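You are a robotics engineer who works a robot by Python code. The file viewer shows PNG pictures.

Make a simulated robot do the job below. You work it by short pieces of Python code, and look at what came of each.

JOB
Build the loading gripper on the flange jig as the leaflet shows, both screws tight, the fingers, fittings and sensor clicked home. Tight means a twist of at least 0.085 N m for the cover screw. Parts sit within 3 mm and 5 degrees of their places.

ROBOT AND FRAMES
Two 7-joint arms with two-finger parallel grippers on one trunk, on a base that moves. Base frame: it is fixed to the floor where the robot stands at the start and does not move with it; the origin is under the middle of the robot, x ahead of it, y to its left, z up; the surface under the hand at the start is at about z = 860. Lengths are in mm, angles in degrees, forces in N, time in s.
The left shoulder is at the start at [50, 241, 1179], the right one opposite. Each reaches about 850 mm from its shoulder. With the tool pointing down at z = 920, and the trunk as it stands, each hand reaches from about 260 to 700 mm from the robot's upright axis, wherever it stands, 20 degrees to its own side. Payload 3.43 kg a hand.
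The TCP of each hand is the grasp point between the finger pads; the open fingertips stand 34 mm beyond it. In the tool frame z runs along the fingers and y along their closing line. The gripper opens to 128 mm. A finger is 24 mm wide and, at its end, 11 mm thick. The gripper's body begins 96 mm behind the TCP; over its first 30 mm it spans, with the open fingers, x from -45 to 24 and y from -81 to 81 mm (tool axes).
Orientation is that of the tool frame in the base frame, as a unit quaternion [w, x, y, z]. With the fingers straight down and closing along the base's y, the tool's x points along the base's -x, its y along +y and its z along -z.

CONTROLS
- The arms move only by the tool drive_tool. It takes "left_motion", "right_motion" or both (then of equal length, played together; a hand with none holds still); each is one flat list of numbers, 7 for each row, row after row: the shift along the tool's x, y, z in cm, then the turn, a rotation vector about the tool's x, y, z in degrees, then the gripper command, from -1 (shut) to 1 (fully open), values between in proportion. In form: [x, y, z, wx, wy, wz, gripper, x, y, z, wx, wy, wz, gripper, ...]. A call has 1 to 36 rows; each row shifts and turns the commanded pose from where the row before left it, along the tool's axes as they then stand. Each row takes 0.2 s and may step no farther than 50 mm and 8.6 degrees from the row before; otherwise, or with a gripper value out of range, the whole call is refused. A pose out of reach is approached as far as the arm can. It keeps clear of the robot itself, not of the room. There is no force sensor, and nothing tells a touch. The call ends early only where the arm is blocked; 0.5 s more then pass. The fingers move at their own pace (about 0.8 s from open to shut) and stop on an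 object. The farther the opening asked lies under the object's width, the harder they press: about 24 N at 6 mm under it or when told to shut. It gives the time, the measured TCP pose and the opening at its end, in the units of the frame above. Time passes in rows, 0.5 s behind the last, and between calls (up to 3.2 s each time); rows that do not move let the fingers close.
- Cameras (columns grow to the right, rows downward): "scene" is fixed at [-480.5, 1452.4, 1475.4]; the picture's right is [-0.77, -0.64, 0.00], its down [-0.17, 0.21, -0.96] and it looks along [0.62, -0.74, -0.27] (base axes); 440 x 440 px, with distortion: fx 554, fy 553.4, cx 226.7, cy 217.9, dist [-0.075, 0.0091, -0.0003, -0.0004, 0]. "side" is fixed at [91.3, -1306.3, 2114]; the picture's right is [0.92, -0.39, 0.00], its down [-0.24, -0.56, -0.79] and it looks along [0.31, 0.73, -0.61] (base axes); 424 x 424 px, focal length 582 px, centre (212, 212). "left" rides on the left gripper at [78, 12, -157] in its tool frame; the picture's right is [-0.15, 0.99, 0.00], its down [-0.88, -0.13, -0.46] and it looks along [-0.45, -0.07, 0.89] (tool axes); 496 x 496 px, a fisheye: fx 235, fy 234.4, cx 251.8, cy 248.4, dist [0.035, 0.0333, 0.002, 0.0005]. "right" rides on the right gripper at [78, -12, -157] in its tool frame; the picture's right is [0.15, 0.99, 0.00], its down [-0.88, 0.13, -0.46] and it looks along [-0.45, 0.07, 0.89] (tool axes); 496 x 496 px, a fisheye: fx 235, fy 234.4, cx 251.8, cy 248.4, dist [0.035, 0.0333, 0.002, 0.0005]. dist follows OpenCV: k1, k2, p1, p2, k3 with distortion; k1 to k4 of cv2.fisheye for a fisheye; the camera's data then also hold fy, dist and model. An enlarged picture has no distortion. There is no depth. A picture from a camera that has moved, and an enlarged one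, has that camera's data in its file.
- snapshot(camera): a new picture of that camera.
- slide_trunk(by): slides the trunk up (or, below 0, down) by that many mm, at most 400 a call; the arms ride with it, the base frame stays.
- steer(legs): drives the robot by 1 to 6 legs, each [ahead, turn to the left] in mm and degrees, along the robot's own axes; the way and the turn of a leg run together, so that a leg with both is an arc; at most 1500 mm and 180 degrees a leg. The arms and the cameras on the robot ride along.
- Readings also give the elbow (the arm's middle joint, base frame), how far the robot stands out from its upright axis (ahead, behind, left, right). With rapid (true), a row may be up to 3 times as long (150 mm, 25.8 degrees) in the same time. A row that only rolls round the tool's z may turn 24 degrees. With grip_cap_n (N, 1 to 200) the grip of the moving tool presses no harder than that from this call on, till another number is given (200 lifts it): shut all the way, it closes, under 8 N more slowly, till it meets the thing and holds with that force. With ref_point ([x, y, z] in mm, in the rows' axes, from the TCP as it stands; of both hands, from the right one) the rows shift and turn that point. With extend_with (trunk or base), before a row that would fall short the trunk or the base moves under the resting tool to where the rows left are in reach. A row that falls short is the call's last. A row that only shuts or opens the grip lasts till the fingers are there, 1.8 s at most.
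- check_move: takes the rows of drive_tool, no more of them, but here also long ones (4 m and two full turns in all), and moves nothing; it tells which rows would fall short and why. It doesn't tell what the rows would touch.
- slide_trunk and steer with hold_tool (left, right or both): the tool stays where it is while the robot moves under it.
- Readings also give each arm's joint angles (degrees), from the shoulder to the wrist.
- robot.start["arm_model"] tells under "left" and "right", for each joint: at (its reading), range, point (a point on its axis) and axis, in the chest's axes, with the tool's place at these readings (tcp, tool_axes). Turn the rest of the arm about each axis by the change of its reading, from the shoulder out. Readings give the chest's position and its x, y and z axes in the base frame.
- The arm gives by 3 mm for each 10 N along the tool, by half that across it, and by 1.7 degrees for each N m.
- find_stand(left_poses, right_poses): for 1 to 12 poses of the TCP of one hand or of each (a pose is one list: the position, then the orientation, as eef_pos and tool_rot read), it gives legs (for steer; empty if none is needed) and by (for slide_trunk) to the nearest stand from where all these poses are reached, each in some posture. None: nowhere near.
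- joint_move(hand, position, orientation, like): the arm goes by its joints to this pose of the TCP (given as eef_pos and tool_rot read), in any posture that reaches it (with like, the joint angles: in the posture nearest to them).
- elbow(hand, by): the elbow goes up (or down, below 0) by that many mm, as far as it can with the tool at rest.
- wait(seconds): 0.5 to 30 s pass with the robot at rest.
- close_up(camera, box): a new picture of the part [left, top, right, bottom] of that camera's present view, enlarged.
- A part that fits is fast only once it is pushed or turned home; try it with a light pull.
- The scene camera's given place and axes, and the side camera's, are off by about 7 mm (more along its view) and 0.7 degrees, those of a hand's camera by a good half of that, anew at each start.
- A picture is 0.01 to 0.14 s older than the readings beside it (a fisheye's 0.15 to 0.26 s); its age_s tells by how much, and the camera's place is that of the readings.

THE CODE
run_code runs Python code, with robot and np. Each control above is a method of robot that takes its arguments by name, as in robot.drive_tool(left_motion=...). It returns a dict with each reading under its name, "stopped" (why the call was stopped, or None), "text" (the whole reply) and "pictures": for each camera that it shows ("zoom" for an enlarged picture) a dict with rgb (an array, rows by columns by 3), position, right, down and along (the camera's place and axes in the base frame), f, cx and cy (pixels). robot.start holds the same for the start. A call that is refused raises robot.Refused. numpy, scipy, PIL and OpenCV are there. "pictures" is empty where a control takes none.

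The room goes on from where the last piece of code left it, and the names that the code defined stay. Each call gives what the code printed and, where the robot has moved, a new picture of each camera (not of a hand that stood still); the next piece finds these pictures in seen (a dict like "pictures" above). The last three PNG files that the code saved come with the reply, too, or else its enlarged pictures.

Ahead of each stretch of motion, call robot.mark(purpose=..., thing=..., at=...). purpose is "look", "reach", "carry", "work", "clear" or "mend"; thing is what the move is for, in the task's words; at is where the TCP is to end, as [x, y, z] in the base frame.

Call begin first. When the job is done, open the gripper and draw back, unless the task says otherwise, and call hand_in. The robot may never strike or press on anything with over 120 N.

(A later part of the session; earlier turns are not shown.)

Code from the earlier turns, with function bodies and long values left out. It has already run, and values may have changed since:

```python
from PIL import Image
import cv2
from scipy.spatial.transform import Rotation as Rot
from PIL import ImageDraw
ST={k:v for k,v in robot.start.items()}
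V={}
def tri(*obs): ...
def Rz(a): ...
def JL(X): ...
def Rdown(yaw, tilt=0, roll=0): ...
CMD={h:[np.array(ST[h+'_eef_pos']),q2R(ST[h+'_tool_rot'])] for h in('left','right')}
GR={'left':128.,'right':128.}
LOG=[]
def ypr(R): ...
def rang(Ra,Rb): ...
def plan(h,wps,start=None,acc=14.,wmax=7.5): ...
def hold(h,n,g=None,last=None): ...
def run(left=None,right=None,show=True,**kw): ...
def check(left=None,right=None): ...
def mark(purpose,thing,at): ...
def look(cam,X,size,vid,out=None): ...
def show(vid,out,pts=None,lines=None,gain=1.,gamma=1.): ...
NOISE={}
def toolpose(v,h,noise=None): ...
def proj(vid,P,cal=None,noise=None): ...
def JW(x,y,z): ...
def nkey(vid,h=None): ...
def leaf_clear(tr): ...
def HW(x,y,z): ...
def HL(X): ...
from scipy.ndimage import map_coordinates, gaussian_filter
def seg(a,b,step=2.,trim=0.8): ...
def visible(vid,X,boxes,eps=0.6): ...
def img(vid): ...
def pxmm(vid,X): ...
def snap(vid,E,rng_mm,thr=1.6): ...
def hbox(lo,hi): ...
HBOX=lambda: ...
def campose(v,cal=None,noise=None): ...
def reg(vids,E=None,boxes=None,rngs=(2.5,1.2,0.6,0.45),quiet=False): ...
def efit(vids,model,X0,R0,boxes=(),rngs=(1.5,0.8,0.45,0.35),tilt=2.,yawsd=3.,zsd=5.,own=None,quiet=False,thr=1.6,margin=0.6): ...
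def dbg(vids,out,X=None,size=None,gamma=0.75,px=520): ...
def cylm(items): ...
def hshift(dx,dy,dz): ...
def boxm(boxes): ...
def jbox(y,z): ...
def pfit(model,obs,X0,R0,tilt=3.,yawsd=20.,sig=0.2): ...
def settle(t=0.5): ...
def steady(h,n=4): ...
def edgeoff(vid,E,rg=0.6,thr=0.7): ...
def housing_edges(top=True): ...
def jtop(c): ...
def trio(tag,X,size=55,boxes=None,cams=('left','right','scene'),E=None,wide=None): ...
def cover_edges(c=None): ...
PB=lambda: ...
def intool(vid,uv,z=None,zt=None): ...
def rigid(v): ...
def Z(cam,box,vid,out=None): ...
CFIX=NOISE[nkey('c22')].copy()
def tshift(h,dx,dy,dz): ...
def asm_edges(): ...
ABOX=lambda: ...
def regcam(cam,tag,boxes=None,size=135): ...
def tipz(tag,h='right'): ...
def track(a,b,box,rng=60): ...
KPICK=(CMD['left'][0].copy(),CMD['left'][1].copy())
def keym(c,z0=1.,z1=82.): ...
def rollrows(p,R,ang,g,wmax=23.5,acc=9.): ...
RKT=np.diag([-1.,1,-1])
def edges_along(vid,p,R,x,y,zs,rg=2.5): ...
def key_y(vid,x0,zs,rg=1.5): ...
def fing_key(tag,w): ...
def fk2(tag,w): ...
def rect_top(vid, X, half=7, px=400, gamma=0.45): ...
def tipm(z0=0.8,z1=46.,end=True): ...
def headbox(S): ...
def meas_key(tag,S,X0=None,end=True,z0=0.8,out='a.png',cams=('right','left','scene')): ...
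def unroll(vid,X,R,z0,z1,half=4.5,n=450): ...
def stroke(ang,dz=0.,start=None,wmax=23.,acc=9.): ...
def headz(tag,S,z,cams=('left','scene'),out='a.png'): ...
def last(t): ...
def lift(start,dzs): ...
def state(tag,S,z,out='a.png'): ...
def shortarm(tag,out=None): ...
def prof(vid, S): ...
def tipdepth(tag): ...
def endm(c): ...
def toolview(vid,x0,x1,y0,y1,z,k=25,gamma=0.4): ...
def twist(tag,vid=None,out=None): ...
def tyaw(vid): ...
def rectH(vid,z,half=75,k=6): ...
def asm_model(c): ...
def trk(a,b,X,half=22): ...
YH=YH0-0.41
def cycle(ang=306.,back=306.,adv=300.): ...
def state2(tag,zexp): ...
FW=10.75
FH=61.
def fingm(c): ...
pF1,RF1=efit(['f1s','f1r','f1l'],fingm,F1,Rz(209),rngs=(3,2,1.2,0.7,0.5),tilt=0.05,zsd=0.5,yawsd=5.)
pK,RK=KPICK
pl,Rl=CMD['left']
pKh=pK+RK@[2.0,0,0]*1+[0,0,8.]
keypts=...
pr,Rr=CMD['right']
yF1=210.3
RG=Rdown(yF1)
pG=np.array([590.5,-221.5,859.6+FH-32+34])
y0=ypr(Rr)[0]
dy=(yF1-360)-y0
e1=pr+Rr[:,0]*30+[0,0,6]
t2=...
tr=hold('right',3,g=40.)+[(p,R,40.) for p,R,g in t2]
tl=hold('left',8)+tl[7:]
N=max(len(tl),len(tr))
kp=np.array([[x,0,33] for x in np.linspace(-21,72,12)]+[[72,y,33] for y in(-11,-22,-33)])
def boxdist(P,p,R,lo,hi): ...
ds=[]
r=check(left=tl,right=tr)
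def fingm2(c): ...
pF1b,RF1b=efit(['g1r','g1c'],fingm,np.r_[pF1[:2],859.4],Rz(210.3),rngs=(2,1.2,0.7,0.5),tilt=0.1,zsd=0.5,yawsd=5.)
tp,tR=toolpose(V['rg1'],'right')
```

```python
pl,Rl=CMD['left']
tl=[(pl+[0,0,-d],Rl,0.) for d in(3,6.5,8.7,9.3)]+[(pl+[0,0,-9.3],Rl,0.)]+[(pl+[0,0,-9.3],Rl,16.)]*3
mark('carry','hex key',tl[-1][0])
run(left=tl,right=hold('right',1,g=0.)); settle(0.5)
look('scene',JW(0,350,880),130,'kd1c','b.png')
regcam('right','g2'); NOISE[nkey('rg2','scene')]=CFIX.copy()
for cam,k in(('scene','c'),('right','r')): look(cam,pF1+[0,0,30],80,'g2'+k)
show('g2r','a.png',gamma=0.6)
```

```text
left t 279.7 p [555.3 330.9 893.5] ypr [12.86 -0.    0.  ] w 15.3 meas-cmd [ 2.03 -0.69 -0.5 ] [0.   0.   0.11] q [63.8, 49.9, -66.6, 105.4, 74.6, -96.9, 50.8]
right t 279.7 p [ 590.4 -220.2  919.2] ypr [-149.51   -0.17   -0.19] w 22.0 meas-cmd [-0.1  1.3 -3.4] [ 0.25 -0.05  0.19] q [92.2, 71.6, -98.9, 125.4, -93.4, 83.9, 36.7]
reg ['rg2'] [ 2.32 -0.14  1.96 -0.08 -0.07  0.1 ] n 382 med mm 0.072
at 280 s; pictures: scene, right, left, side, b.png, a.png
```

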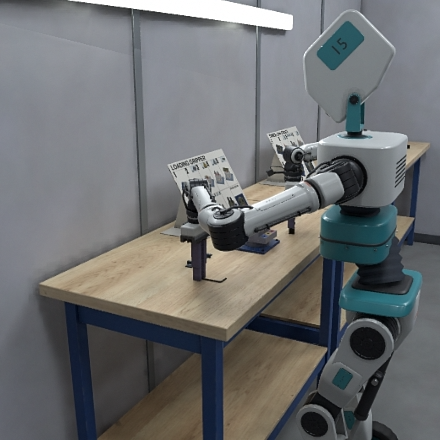

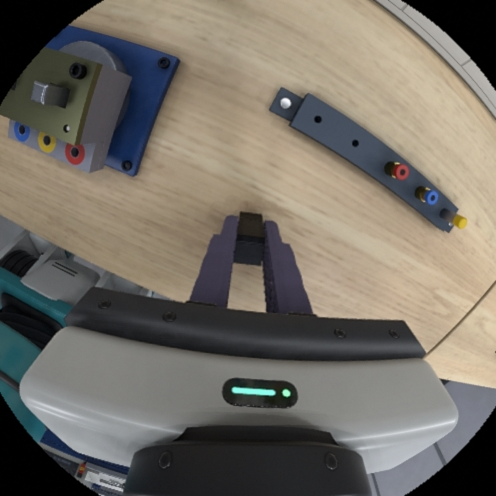

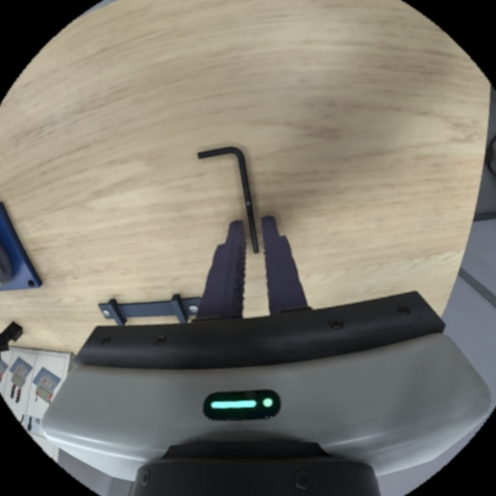

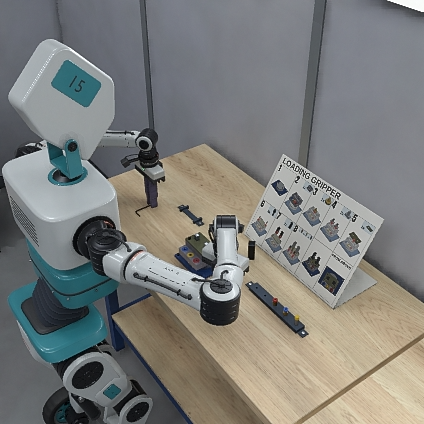

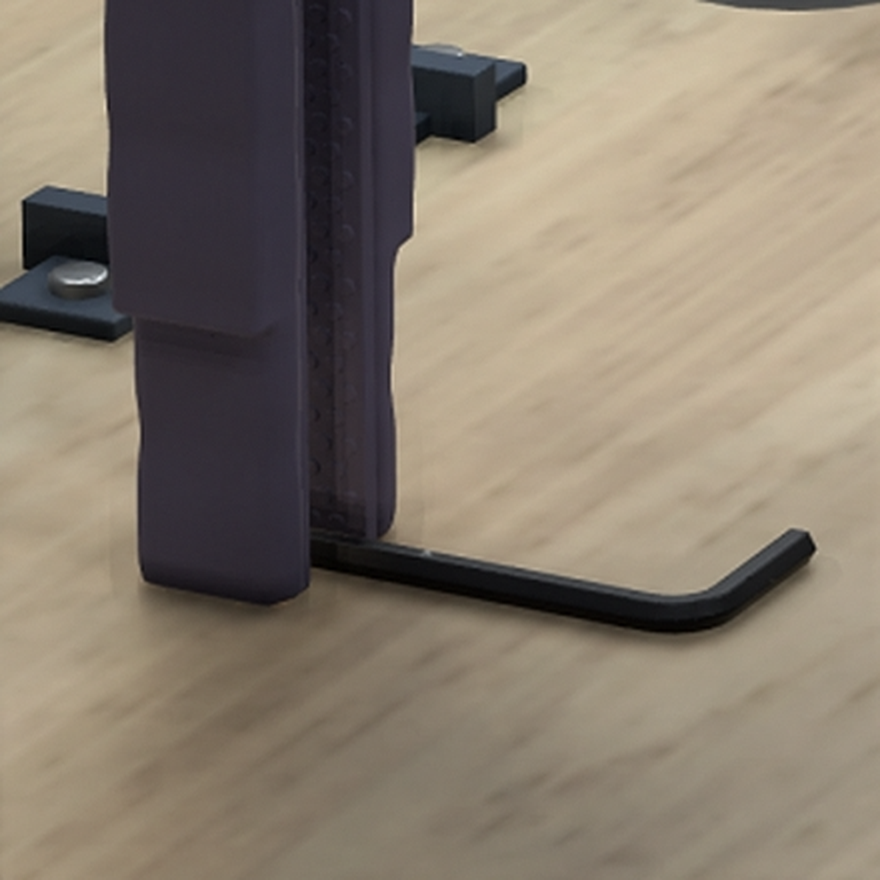

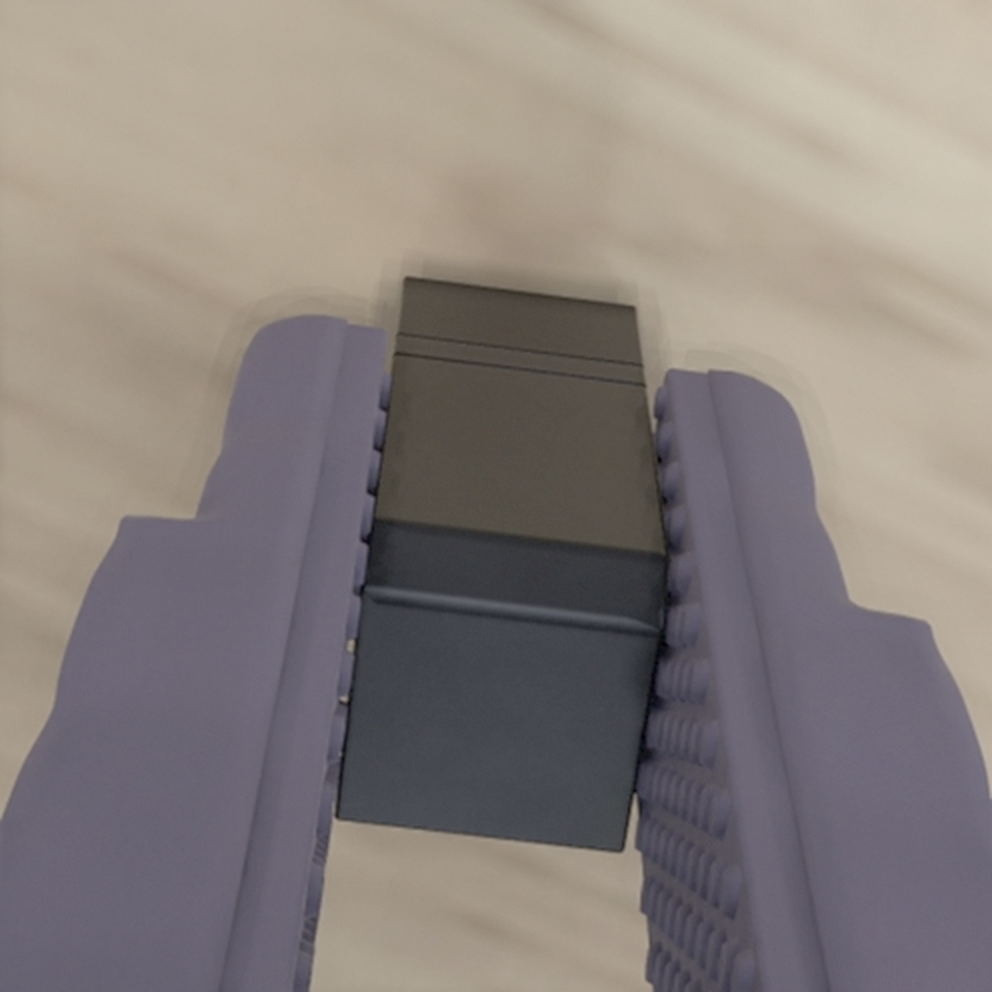

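```python
FW=11.
def pair(vid,a,b,W=22.):
    best=None
    for zt in np.arange(-10,75,0.05):
        A=intool(vid,a,zt=zt);B=intool(vid,b,zt=zt); e=abs(np.linalg.norm(A-B)-W)
        if best is None or e<best[0]: best=(e,A,B)
    return best[1].round(2),best[2].round(2)
print('bottom back',pair('g2r',(404.5,277),(635.5,307)), 'on bench',intool('g2r',(404.5,277),z=859.4),intool('g2r',(635.5,307),z=859.4))
print('chamfer low',pair('g2r',(373,519),(666,554)))
print('top front',pair('g2r',(335.5,819.5),(623.5,851.5)))
print('lines',pair('g2r',(397,334),(642,365)),pair('g2r',(395,353),(644.5,384)))
# profile from the earlier left picture
c=(campose(V['f1l'])[0]-pF1)@RF1; print(c)
def sideview(vid,p,R,y,k=10):
    xs=np.arange(-20,20,1/k); zs=np.arange(70,-5,-1/k); P=p+xs[None,:,None]*R[:,0]+y*R[:,1]+zs[:,None,None]*R[:,2]
    uv=proj(vid,P.reshape(-1,3)).reshape(len(zs),len(xs),2)/2-0.5
    im=cv2.remap(V[vid]['rgb'],uv[...,0].astype(np.float32),uv[...,1].astype(np.float32),cv2.INTER_CUBIC); return ((im/255.)**0.5*255).astype(np.uint8)
pq=np.array([590.5,-222.2,859.4]); Rq=Rz(210.6)
Image.fromarray(np.hstack([sideview(v,pq,Rq,-11) for v in('f1l','f1r','g1c')])).save('a.png')
postm=boxm([((-5.85,-5.85,6),(5.85,5.85,22.7))])
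for y in(25.5,-26.2):
    look('right',HW(0,y,18),40,'pr'); look('side',HW(0,y,18),40,'ps')
```

```text
bottom back (array([  6.58, -11.05,  64.3 ]), array([ 6.77, 10.95, 64.3 ])) on bench [  7.42 -11.04  61.71] [ 7.61 10.7  61.71]
chamfer low (array([  5.8 , -10.89,   9.15]), array([ 6.09, 11.11,  9.15]))
top front (array([-16.  , -10.83,   1.95]), array([-15.69,  11.17,   1.95]))
lines (array([  6.16, -11.02,  49.35]), array([ 6.4 , 10.98, 49.35])) (array([  5.98, -10.96,  44.9 ]), array([ 6.26, 11.03, 44.9 ]))
[-176.32 -490.76  200.34]
at 280 s; pictures: a.png
```

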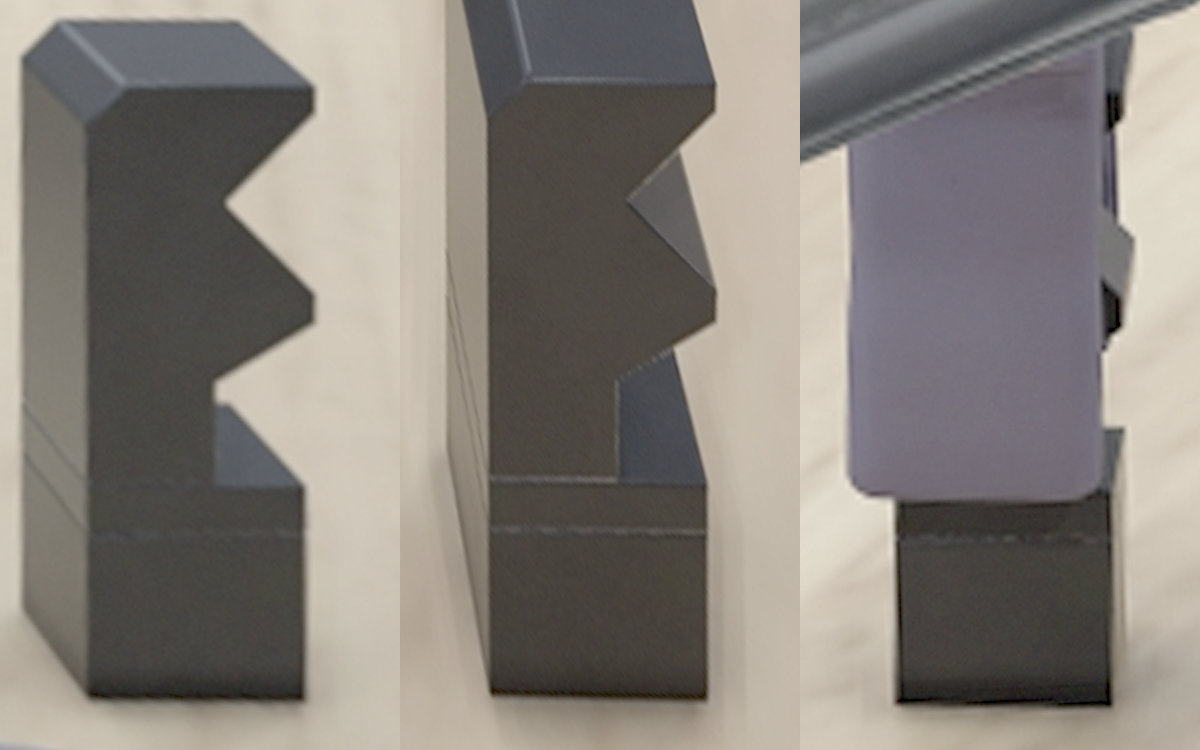

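```python
FT=np.array([-3.5,0,62.]); FW=10.87
def postm(c):
    w=5.85; E=[]
    for sx in(1,-1):
        for sy in(1,-1):
            if int(sx*c[0]>w)+int(sy*c[1]>w)==1: E.append(seg((sx*w,sy*w,7),(sx*w,sy*w,22.6),0.8))
    for s in(1,-1):
        # top outline on the far sides: shoulder of the chamfer when seen steeply
        el=np.degrees(np.arctan2(c[2]-24,abs(c[0])))
        if s*c[0]<w and el>50: E.append(seg((s*w,-w,22.7),(s*w,w,22.7),0.8))
        el=np.degrees(np.arctan2(c[2]-24,abs(c[1])))
        if s*c[1]<w and el>50: E.append(seg((-w,s*w,22.7),(w,s*w,22.7),0.8))
    return np.vstack(E)
POST={}
for nm,y in(('+',25.5),('-',-26.2)):
    look('right',HW(0,y,18),40,'pr'+nm)
    POST[nm],_=efit(['pr'+nm,'rb1','rz5','cb1','lh3'],postm,HW(0,y,0),Rz(YH),tilt=0.3,zsd=0.2,yawsd=1.,rngs=(1.0,0.6,0.4))
    dbg(['pr'+nm,'rb1','rz5','cb1'],'a%s.png'%nm,X=HW(0,y,17),size=32,px=430)
```

```text
efit [597.53   4.71 930.69] H frame [ 0.08 25.76  0.11] dyaw,pitch,roll [-2.19 -0.15 -1.23] sd [0.13 0.22 0.15 0.7  0.42 0.31] n [43, 66, 38, 44] med 0.095
efit [608.38 -46.13 930.45] H frame [  0.1  -26.23  -0.13] dyaw,pitch,roll [-1.9  -0.05 -0.15] sd [0.08 0.15 0.13 0.45 0.25 0.3 ] n [47, 66, 9, 37, 51] med 0.103
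at 280 s; pictures: a+.png, a-.png
```

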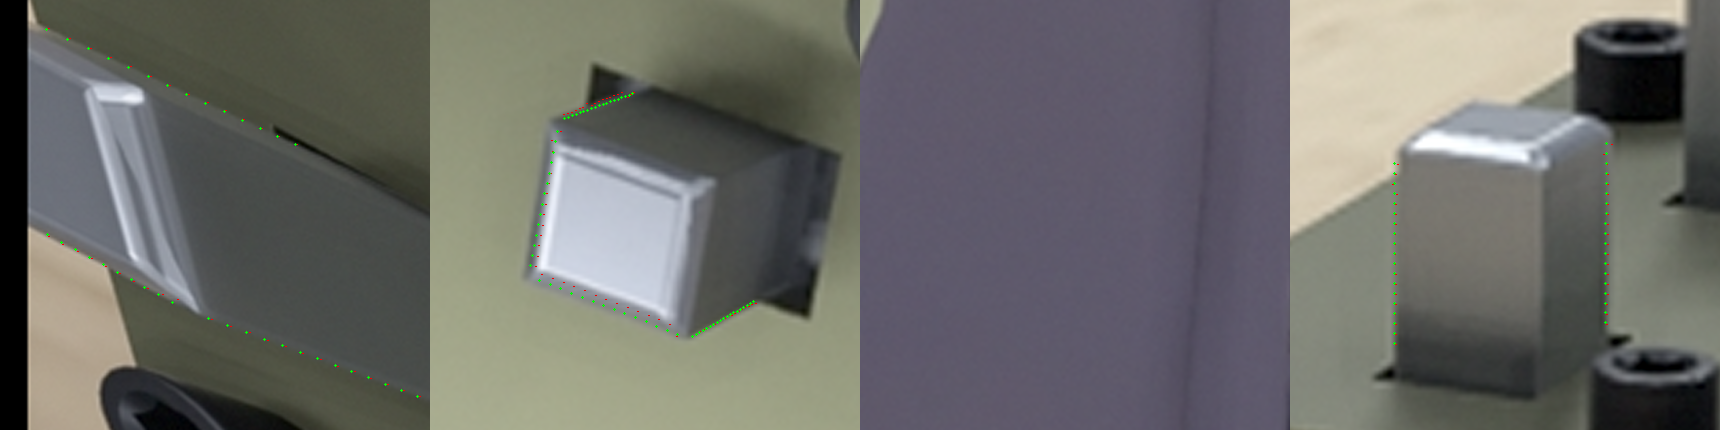

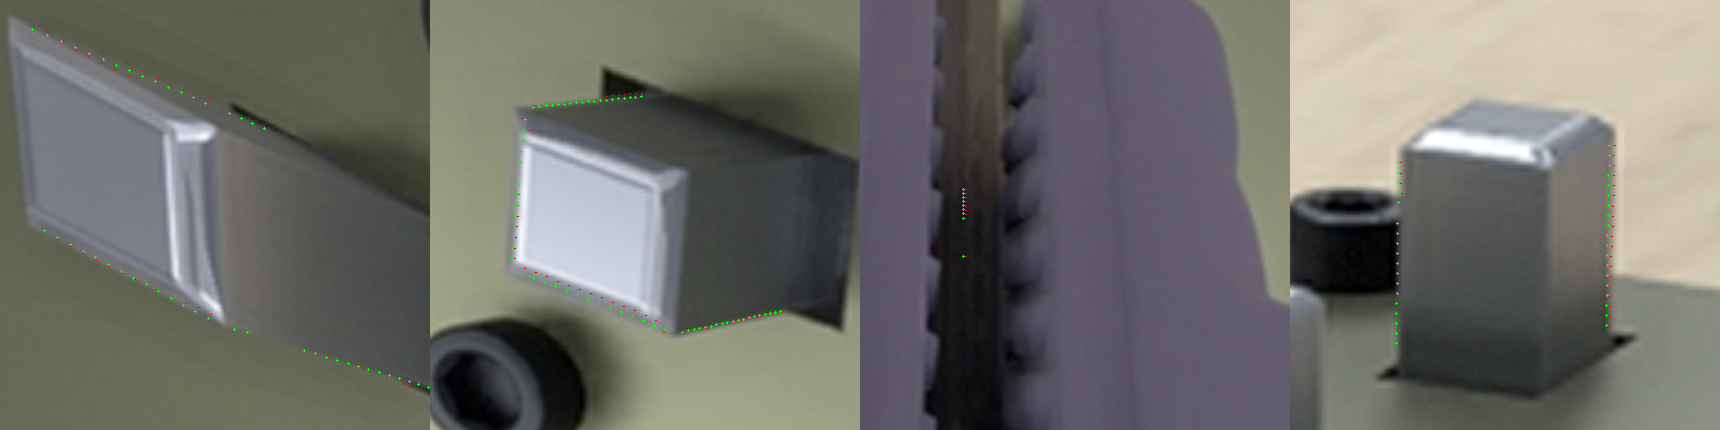

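```python
ims=[]
for y in(25.6,-26.2):
    row=[]
    for v in('ry0','rh3','rb1','rz4'):
        im=Image.fromarray(rect_top(v,HW(0,y,24.1),9,360,0.8)); d=ImageDraw.Draw(im)
        for w,c in((6,(255,0,0)),(4.6,(0,255,0))): 
            for sx in(1,-1):
                for sy in(1,-1): u,v_=180+sx*w*20,180+sy*w*20; d.line([u,v_,u-sx*14,v_],fill=c); d.line([u,v_,u,v_-sy*14],fill=c)
        row.append(np.array(im))
    ims.append(np.hstack(row))
Image.fromarray(np.vstack(ims)).save('a.png')
for v in('ry0','rh3','rb1','rz4'): print(v,HL(campose(V[v])[0]))
```

```text
ry0 [ 34.24  99.97 252.41]
rh3 [ -12.44 -110.7   262.42]
rb1 [-73.92 112.19 284.91]
rz4 [  16.   -119.95  252.55]
at 280 s; pictures: a.png
```

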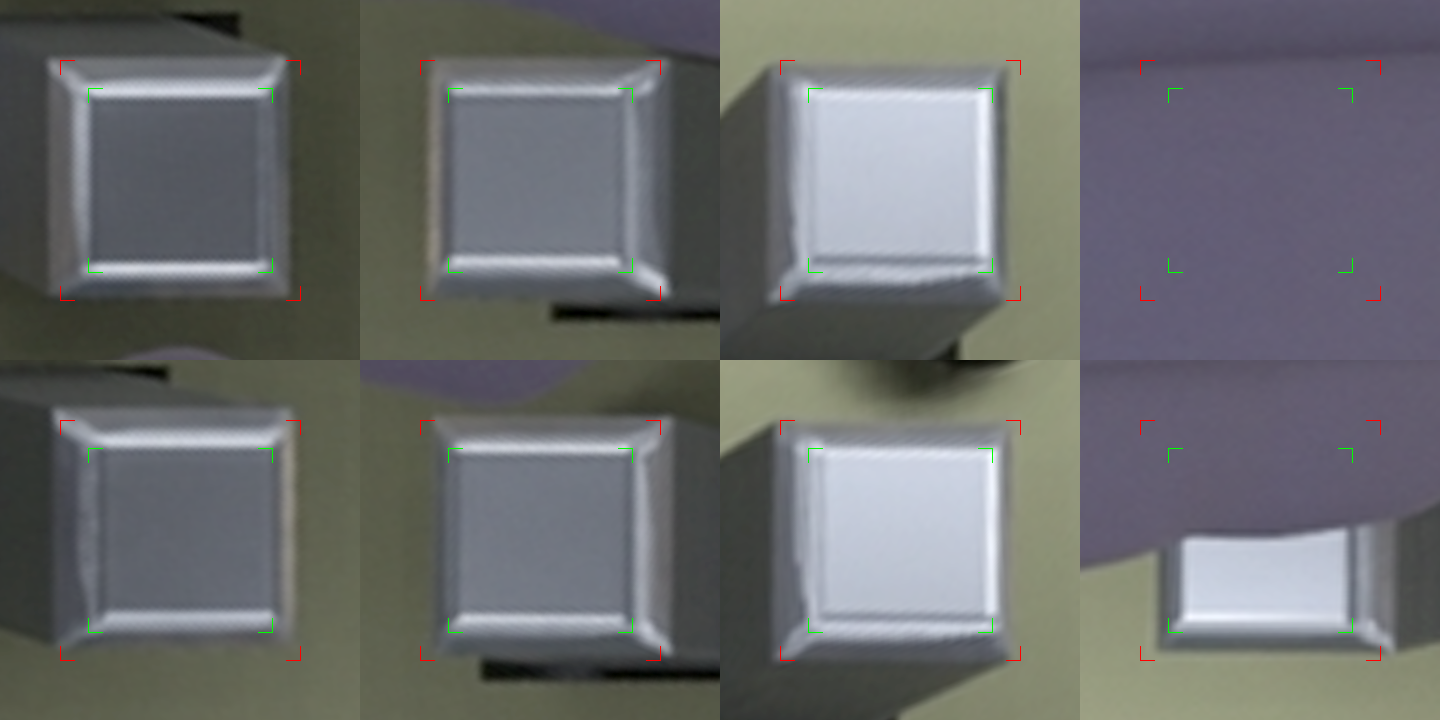

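```python
PP=HW(0.1,25.8,24.2); PM=HW(0.25,-26.3,24.2)
pl,Rl=CMD['left']; pr,Rr=CMD['right']
tl=plan('left',[dict(p=pl+[0,0,45],v=30,r=20),dict(p=[590,280,1005],g=60,v=35)])
RP=Rdown(YH-90); bias=np.array([1.2,0.6,-1.3])
ph=PP+[0,0,3.5]-RP@FT-bias
fl=(ph-pr)*[1,1,0]; zt=ph[2]+13
tr=plan('right',[dict(p=pr+[0,0,40],v=30,r=18),dict(p=np.r_[(pr+0.35*fl)[:2],zt],R=Rdown(210.3+0.4*(YH+270-210.3)),v=42,r=35),dict(p=np.r_[ph[:2],zt],R=RP,v=42,r=9),dict(p=ph,v=12)],wmax=8.2)
print([HL(p+R@FT).round().tolist() for p,R,g in tr])
r=check(left=tl,right=tr)
if 'every row' in r['text']:
    mark('carry','finger',ph)
    run(left=tl,right=tr); steady('right')
    for cam in('right','left','scene'): regcam(cam,'n1',boxes=[(PP+[0,0,3],Rz(YH),np.array([-11,-12,0]),np.array([11,11,61]))])
    for cam,k in(('scene','c'),('side','s'),('right','r'),('left','l')): look(cam,PP+[0,0,12],75,'n1'+k)
    Image.fromarray(np.hstack([cv2.resize(((V['n1'+k]['rgb']/255.)**0.6*255).astype(np.uint8),(480,480),interpolation=cv2.INTER_CUBIC) for k in 'csrl'])).save('a.png')
```

```text
[[-57.0, -195.0, -59.0], [-57.0, -194.0, -36.0], [-53.0, -180.0, -15.0], [-48.0, -157.0, 6.0], [-42.0, -135.0, 27.0], [-36.0, -110.0, 40.0], [-29.0, -82.0, 42.0], [-22.0, -54.0, 42.0], [-14.0, -26.0, 42.0], [-7.0, 1.0, 42.0], [-3.0, 19.0, 42.0], [-1.0, 25.0, 37.0], [-1.0, 25.0, 29.0]]
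13 rows: every row is in reach
left t 283.2 p [ 590.3  278.6 1003.6] ypr [12.86  0.13  0.1 ] w 60.4 meas-cmd [ 0.3 -1.4 -1.4] [ 0.13 -0.1   0.11] q [84.5, 39.7, -73.4, 99.0, 87.5, -103.6, 58.0]
right t 283.2 p [ 597.4    8.8 1018.8] ypr [-77.66   0.07  -0.09] w 22.0 meas-cmd [ 1.79  1.22 -2.78] [-0.09  0.07  0.31] q [98.4, 27.0, -88.0, 104.1, -81.3, 93.9, -11.7]
steady after 1 [ 597.3    8.7 1019.   173.9  -10.6 1189.5 -358.    43. ]
reg ['rn1'] [0.29 1.06 0.03 0.16 0.21 0.11] n 286 med mm 0.067
reg ['ln1'] [ 0.65 -0.06 -0.3  -0.01  0.14  0.1 ] n 430 med mm 0.09
at 284 s; pictures: scene, right, left, side, a.png
```

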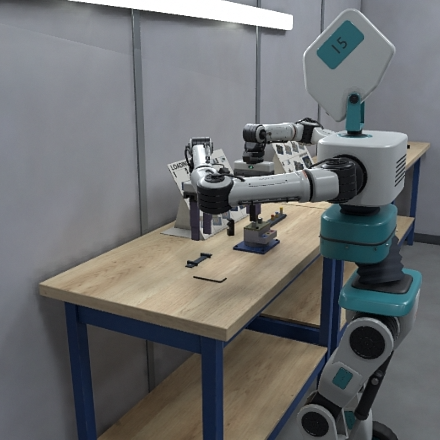

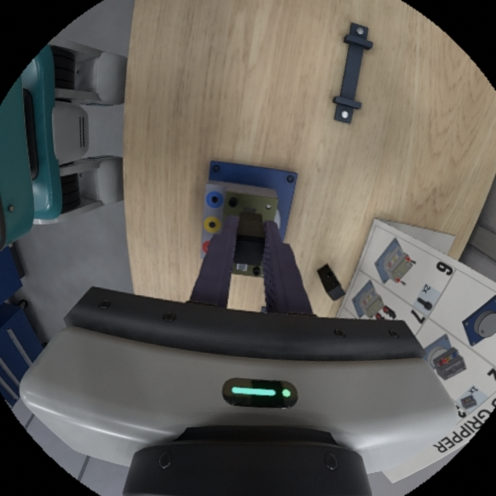

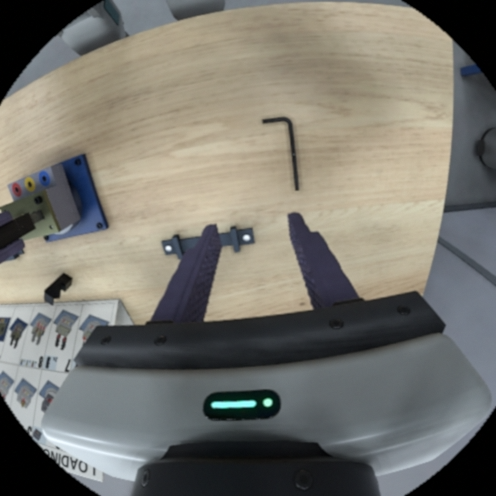

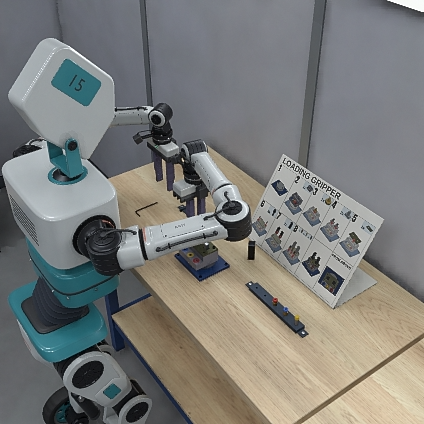

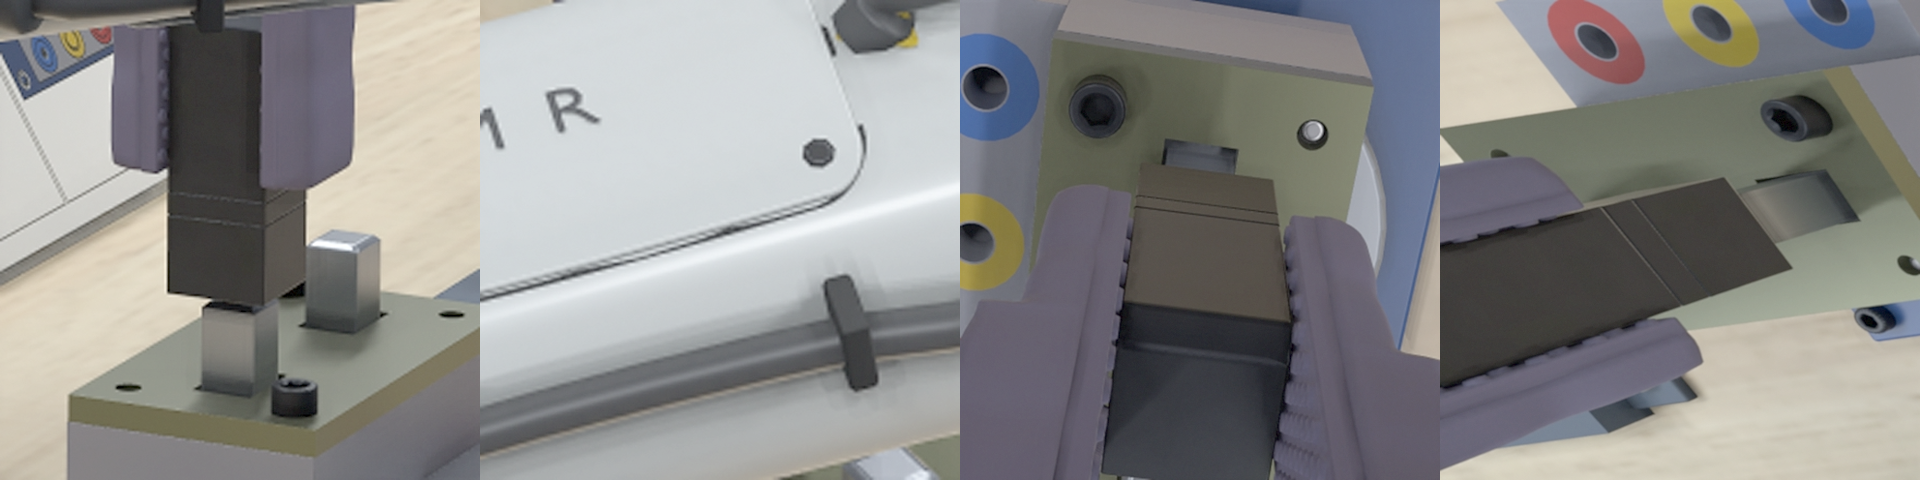

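```python
def basem(c):
    E=[]; w=FW
    for sx in(1,-1):
        for sy in(1,-1):
            n=int(sx*c[0]>w)+int(sy*c[1]>w)
            if n==1: E.append(seg((sx*w,sy*w,0),(sx*w,sy*w,20 if sx>0 else 50),1.0))
    for s in(1,-1):
        if s*c[0]>w: E.append(seg((s*w,-w,0),(s*w,w,0),1.0))
        if s*c[1]>w: E.append(seg((-w,s*w,0),(w,s*w,0),1.0))
    return np.vstack(E)
def meas_fing(tag,P,Rrel,cams='crl',out='a.png',X0=None,boxes=()):
    tp,tR=toolpose(V['r'+tag],'right'); Xh=tp+tR@FT; print('by hand',((Xh-P)@Rz(YH)).round(2),'tool rot',Rot.from_matrix(RP.T@tR).as_euler('ZYX',degrees=True).round(2))
    X,R=efit([tag+k for k in cams],basem,Xh if X0 is None else X0,tR@Rrel,rngs=(1.2,0.7,0.45),tilt=0.5,yawsd=1.,zsd=1.,boxes=list(boxes))
    print('base-post',((X-P)@Rz(YH)).round(2),'tilt(H)',np.degrees(Rz(YH).T@R[:,2])[:2].round(2),'in tool',((X-tp)@tR).round(2))
    dbg([tag+k for k in cams],out,X=X+[0,0,3],size=50,gamma=0.6); return X,R
X,R=meas_fing('n1',PP,RKT)
```

```text
by hand [0.69 0.38 2.06] tool rot [-0.46  0.07  0.18]
efit [597.96   5.49 956.94] H frame [ 0.67 26.43 26.36] dyaw,pitch,roll [-89.27   1.78  -0.78] sd [0.04 0.06 0.06 0.29 0.16 0.14] n [112, 48, 101] med 0.064
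base-post [0.57 0.63 2.16] tilt(H) [ 0.8  -1.77] in tool [-3.25 -0.12 61.9 ]
at 284 s; pictures: a.png
```

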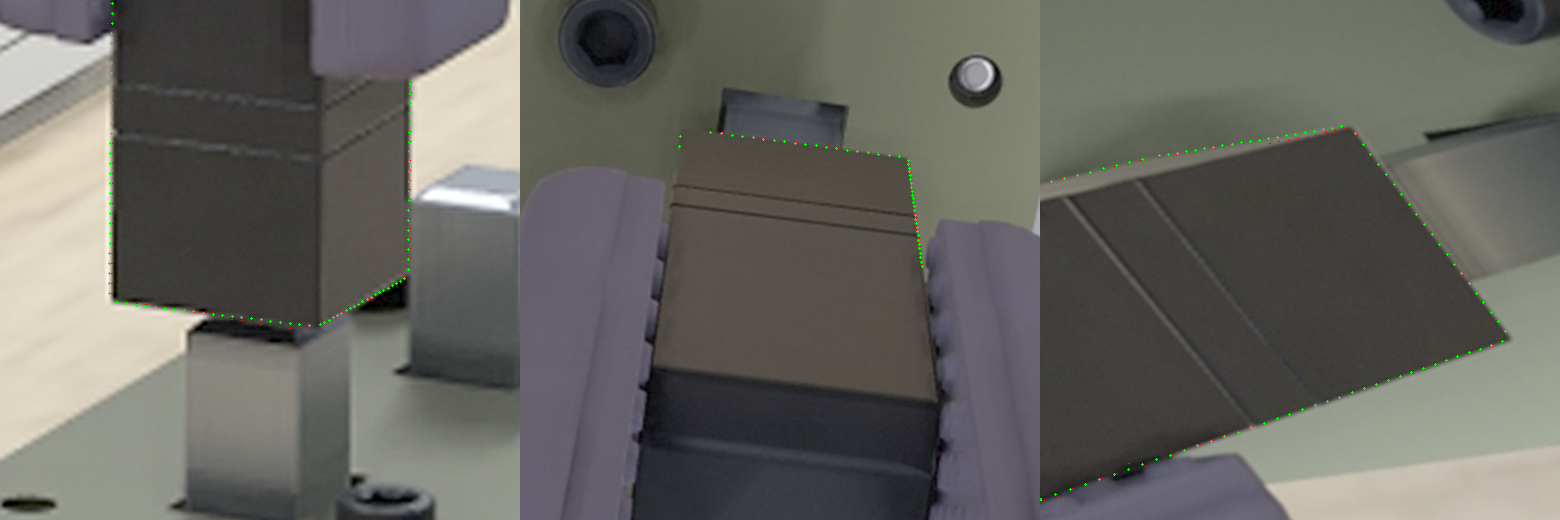

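```python
FT=np.array([-3.4,-0.05,61.95])
pr,Rr=CMD['right']; R1=Rz(-0.5)@Rr; pa=pr+Rr@FT-R1@FT+hshift(-0.65,-0.55,0)
tr=[(pa+[0,0,-d],R1,0.) for d in(0.5,1.8,4.2,6.3,7.1)]
mark('work','finger',tr[-1][0])
run(right=tr); settle(0.5)
def fing_state(tag,P,out='a.png',fit=True,zexp=None):
    bx=[(P+[0,0,-17],Rz(YH),np.array([-11,-12,0]),np.array([11,11,75]))]+FBOX
    for cam in('right','left','scene'): regcam(cam,tag,boxes=bx)
    for cam,k in(('scene','c'),('right','r'),('left','l')): look(cam,P+[0,0,2],75,tag+k)
    return meas_fing(tag,P,RREL,out=out,boxes=FBOX)
FBOX=[]; RREL=RKT
X,R=fing_state('n2',PP)
```

```text
right t 285.0 p [ 595.4    7.9 1012.1] ypr [-78.14   0.02   0.16] w 22.0 meas-cmd [ 0.29  0.99 -2.38] [ 0.02 -0.16  0.33] q [97.8, 27.3, -88.4, 104.8, -82.0, 93.3, -10.9]
reg ['rn2'] [1.03 0.59 0.29 0.12 0.28 0.13] n 264 med mm 0.065
reg ['ln2'] [ 0.41 -0.06 -0.24 -0.01  0.11  0.18] n 407 med mm 0.095
by hand [-0.45 -0.22 -4.42] tool rot [0.04 0.1  0.15]
efit [597.03   4.49 950.33] H frame [-0.44 25.65 19.75] dyaw,pitch,roll [-89.94   1.15  -0.51] sd [0.04 0.06 0.06 0.26 0.16 0.14] n [106, 82, 99] med 0.062
base-post [-0.54 -0.15 -4.45] tilt(H) [ 0.51 -1.15] in tool [-3.33 -0.14 61.98]
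at 286 s; pictures: scene, right, side, a.png
```

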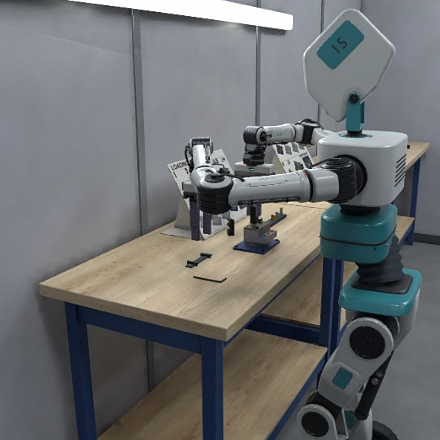

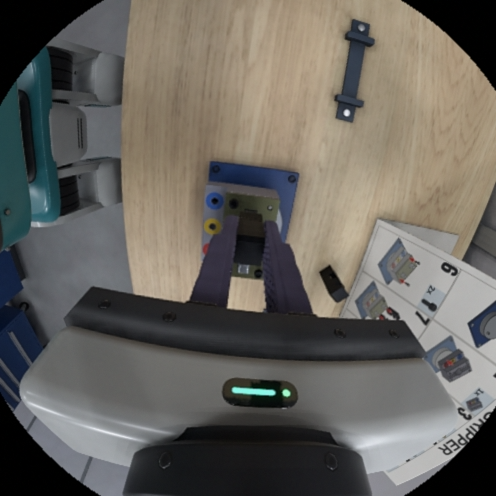

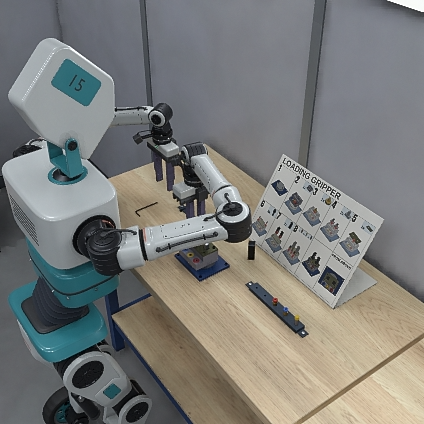

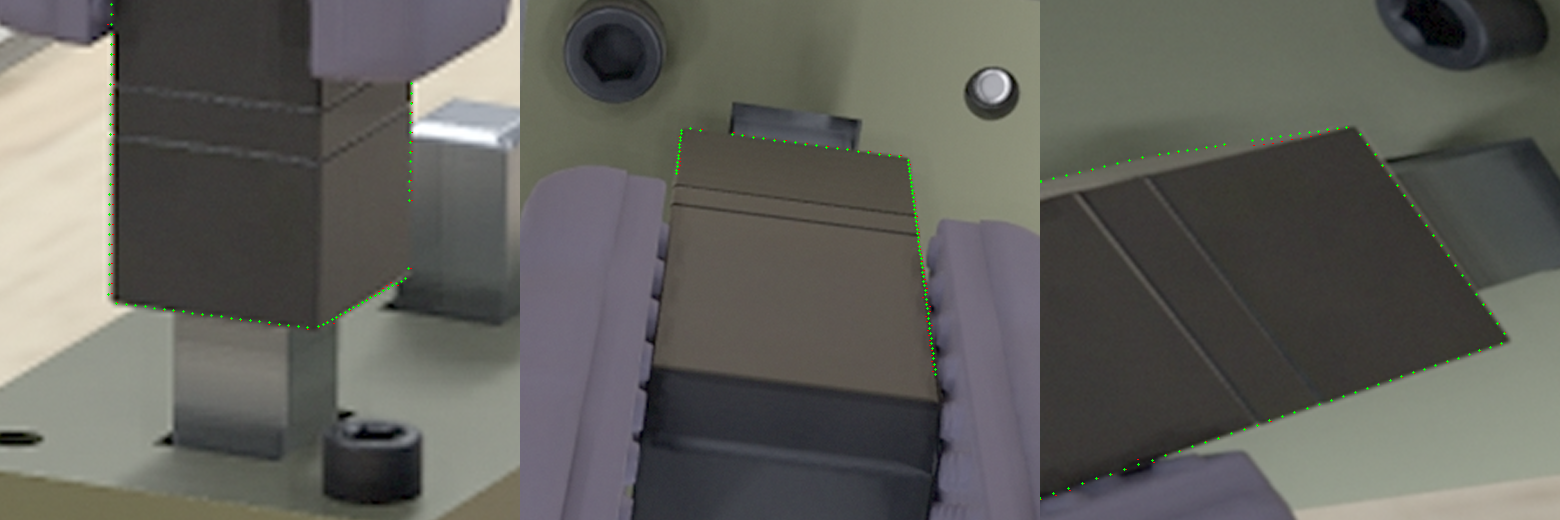

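```python
pr,Rr=CMD['right']; pa=pr+hshift(0.35,0.1,0); Z0F=pr[2]-19.75   # cmd z for base z=0
tr=[(pa+[0,0,-d],Rr,0.) for d in(2,5.5,9,11.5,13)]
mark('work','finger',tr[-1][0])
run(right=tr); settle(0.5)
X,R=fing_state('n3',PP); print('cmd base z',CMD['right'][0][2]-Z0F)
```

```text
right t 286.8 p [595.8   8.3 998.8] ypr [-78.23   0.16  -0.02] w 22.0 meas-cmd [ 0.36  1.22 -2.68] [-0.16 -0.02  0.24] q [96.5, 27.3, -89.3, 104.9, -83.4, 92.3, -10.8]
reg ['rn3'] [0.94 0.44 1.13 0.13 0.1  0.07] n 256 med mm 0.069
reg ['ln3'] [ 0.91 -0.22 -0.56 -0.04  0.19  0.07] n 398 med mm 0.108
by hand [  0.    -0.1  -17.18] tool rot [ 0.11 -0.01  0.09]
efit [597.68   4.48 936.55] H frame [ 0.19 25.51  5.96] dyaw,pitch,roll [-89.77   0.1   -0.12] sd [0.05 0.05 0.1  0.34 0.22 0.18] n [106, 84, 75] med 0.092
base-post [  0.09  -0.29 -18.24] tilt(H) [ 0.12 -0.1 ] in tool [-3.59  0.04 63.01]
cmd base z 6.75
at 287 s; pictures: scene, right, side, a.png
```

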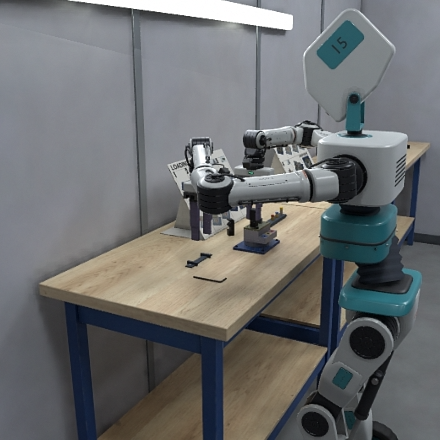

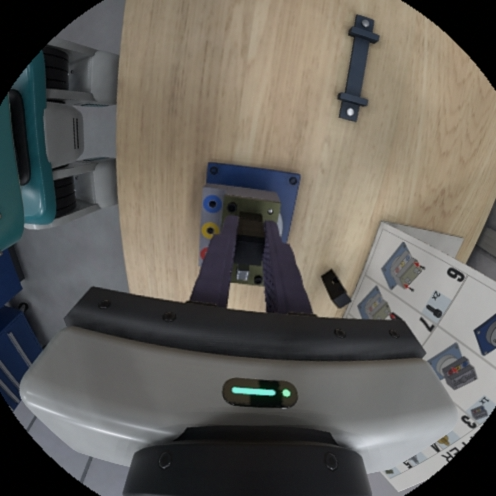

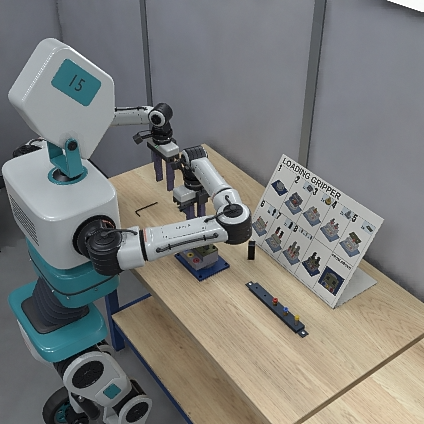

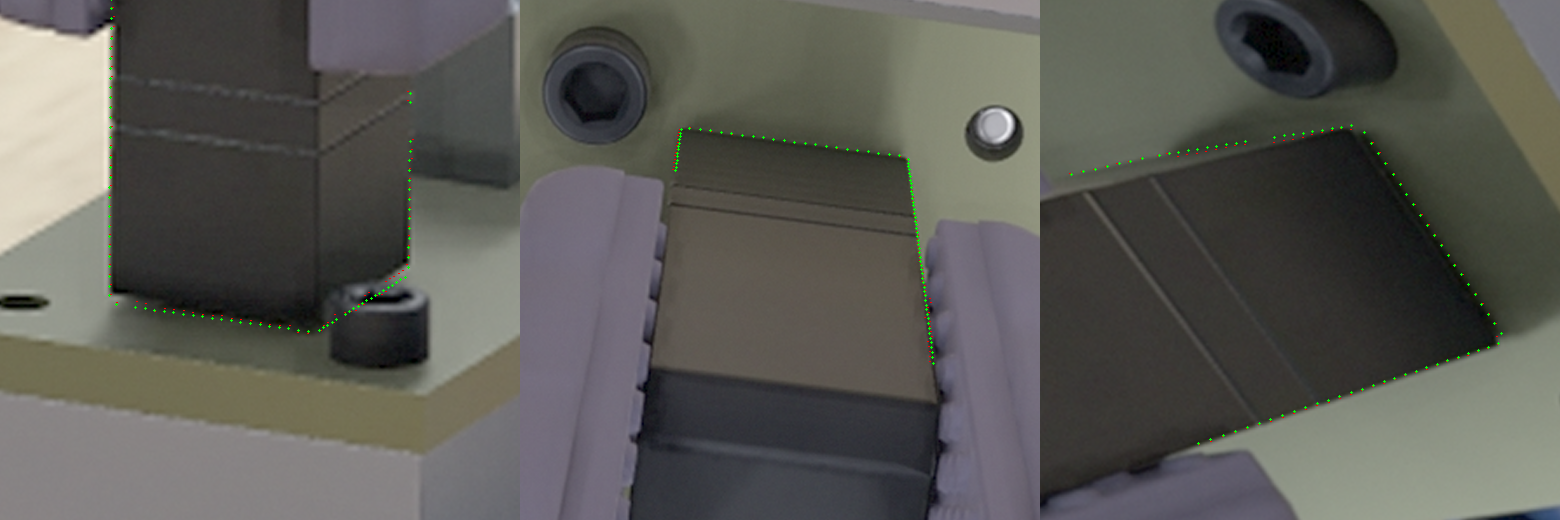

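```python
def lines_z(tag,P,out=None):
    # height of the finger's groove lines on its +y face, by the scene camera
    vid=tag+'lz'; look('scene',P+[0,0,-2],45,vid); NOISE[nkey(vid)]=CFIX.copy()
    zs=np.arange(34,0,-0.05); xs=np.linspace(-8,8,60); y=HL(P)[1]+10.87
    Q=np.array([[HW(x,y,z) for x in xs] for z in zs]); uv=proj(vid,Q.reshape(-1,3)).reshape(len(zs),len(xs),2)/2-0.5
    im=cv2.remap(V[vid]['rgb'],uv[...,0].astype(np.float32),uv[...,1].astype(np.float32),cv2.INTER_CUBIC).astype(float)
    pr=im.mean((1,2)); h=gaussian_filter(pr,2)-gaussian_filter(pr,10)
    from scipy.signal import find_peaks
    k,_=find_peaks(np.where(zs>15,h,0),height=1.0); k=k[np.argsort(-h[k])[:2]]
    z=np.sort(zs[k]); print(tag,'lines at',z.round(2)); return z
lines_z('p0',PP)
pr,Rr=CMD['right']
for i,ds in enumerate(((1.2,2.5,3.2),(4.4,5.6,6.2))):
    tr=[(pr+[0,0,-d],Rr,0.) for d in ds]; mark('work','finger',tr[-1][0])
    run(right=tr); settle(0.5); lines_z('p%d'%(i+1),PP)
    regcam('right','p%d'%(i+1)); tp,tR=toolpose(V['rp%d'%(i+1)],'right'); print('base by hand',HL(tp+tR@FT),'cmd',CMD['right'][0][2]-Z0F)
Image.fromarray(np.hstack([((V['p%dlz'%i]['rgb']/255.)**0.55*255).astype(np.uint8) for i in range(3)])).save('a.png')
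```

```text
p0 lines at [23.85 28.85]
right t 288.0 p [595.7   8.3 999. ] ypr [-78.14   0.02   0.16] w 22.0 meas-cmd [0.26 1.22 0.72] [ 0.02 -0.16  0.33] q [96.5, 27.3, -89.3, 104.9, -83.5, 92.2, -10.9]
p1 lines at [24.05 29.1 ]
reg ['rp1'] [0.97 0.58 1.21 0.12 0.22 0.13] n 278 med mm 0.073
base by hand [ 0.16 25.85  7.29] cmd 3.5499999999999545
right t 289.2 p [595.8   8.1 998.9] ypr [-78.07  -0.07   0.09] w 22.0 meas-cmd [0.36 1.02 3.62] [ 0.09 -0.07  0.4 ] q [96.4, 27.5, -89.2, 104.9, -83.5, 92.1, -11.1]
p2 lines at [24.05 29.1 ]
reg ['rp2'] [0.94 0.64 0.3  0.21 0.16 0.12] n 276 med mm 0.071
base by hand [ 0.21 25.78  7.16] cmd 0.5499999999999545
at 290 s; pictures: scene, side, a.png
```

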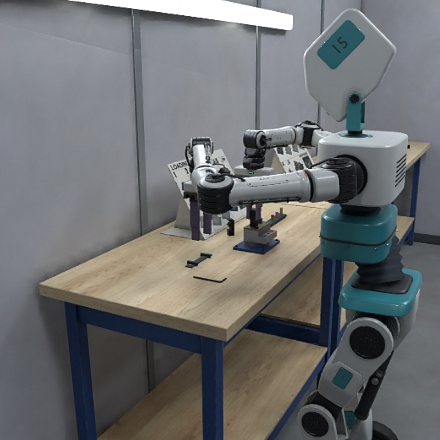

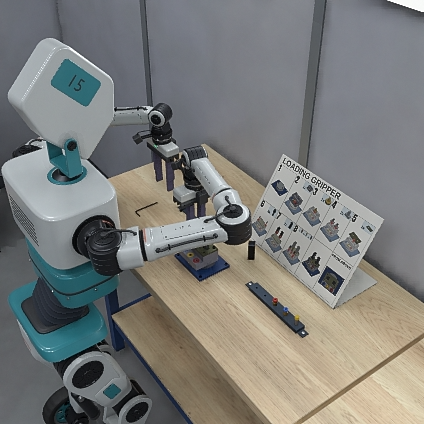

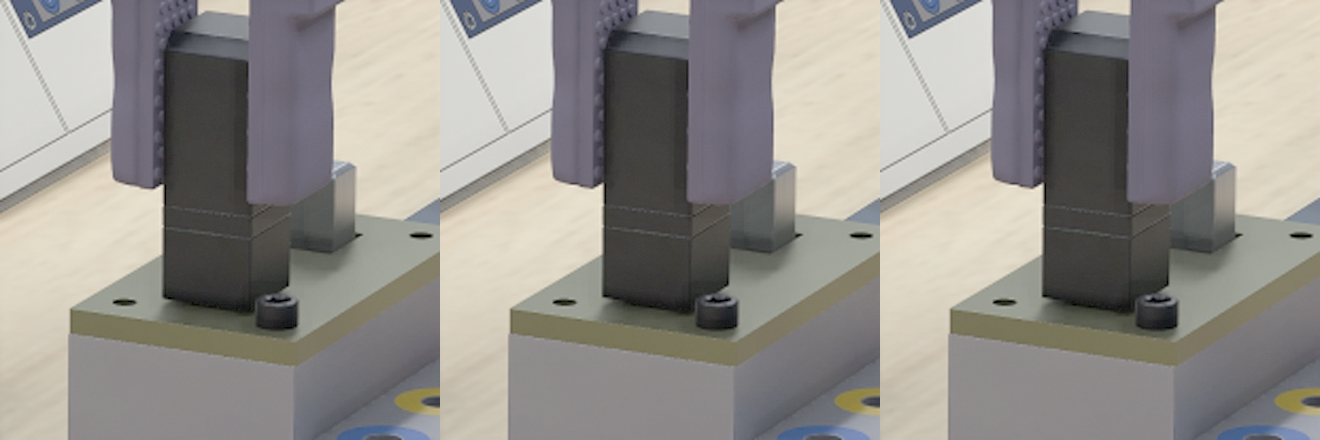

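```python
pr,Rr=CMD['right']
tr=[(pr+[0,0,d],Rr,0.) for d in(3,6.5,8.3,8.8)]; mark('work','finger',tr[-1][0])
run(right=tr); settle(0.5); lines_z('p3',PP)
regcam('right','p3'); tp,tR=toolpose(V['rp3'],'right'); print('base by hand',HL(tp+tR@FT),'cmd',CMD['right'][0][2]-Z0F)
Image.fromarray(np.hstack([((V['p%dlz'%i]['rgb']/255.)**0.55*255).astype(np.uint8) for i in(2,3)])).resize((1600,800),Image.LANCZOS).save('a.png')
```

```text
right t 290.7 p [597.5   6.7 998.7] ypr [-78.23  -0.02  -0.16] w 22.0 meas-cmd [ 2.06 -0.38 -5.38] [-0.02  0.16  0.24] q [96.5, 27.5, -89.1, 105.0, -83.3, 92.3, -11.0]
p3 lines at [24.55 29.6 ]
reg ['rp3'] [-0.35  1.13  0.64  0.27  0.22  0.13] n 281 med mm 0.071
base by hand [ 0.3  25.11  7.43] cmd 9.349999999999909
at 291 s; pictures: scene, side, a.png
```

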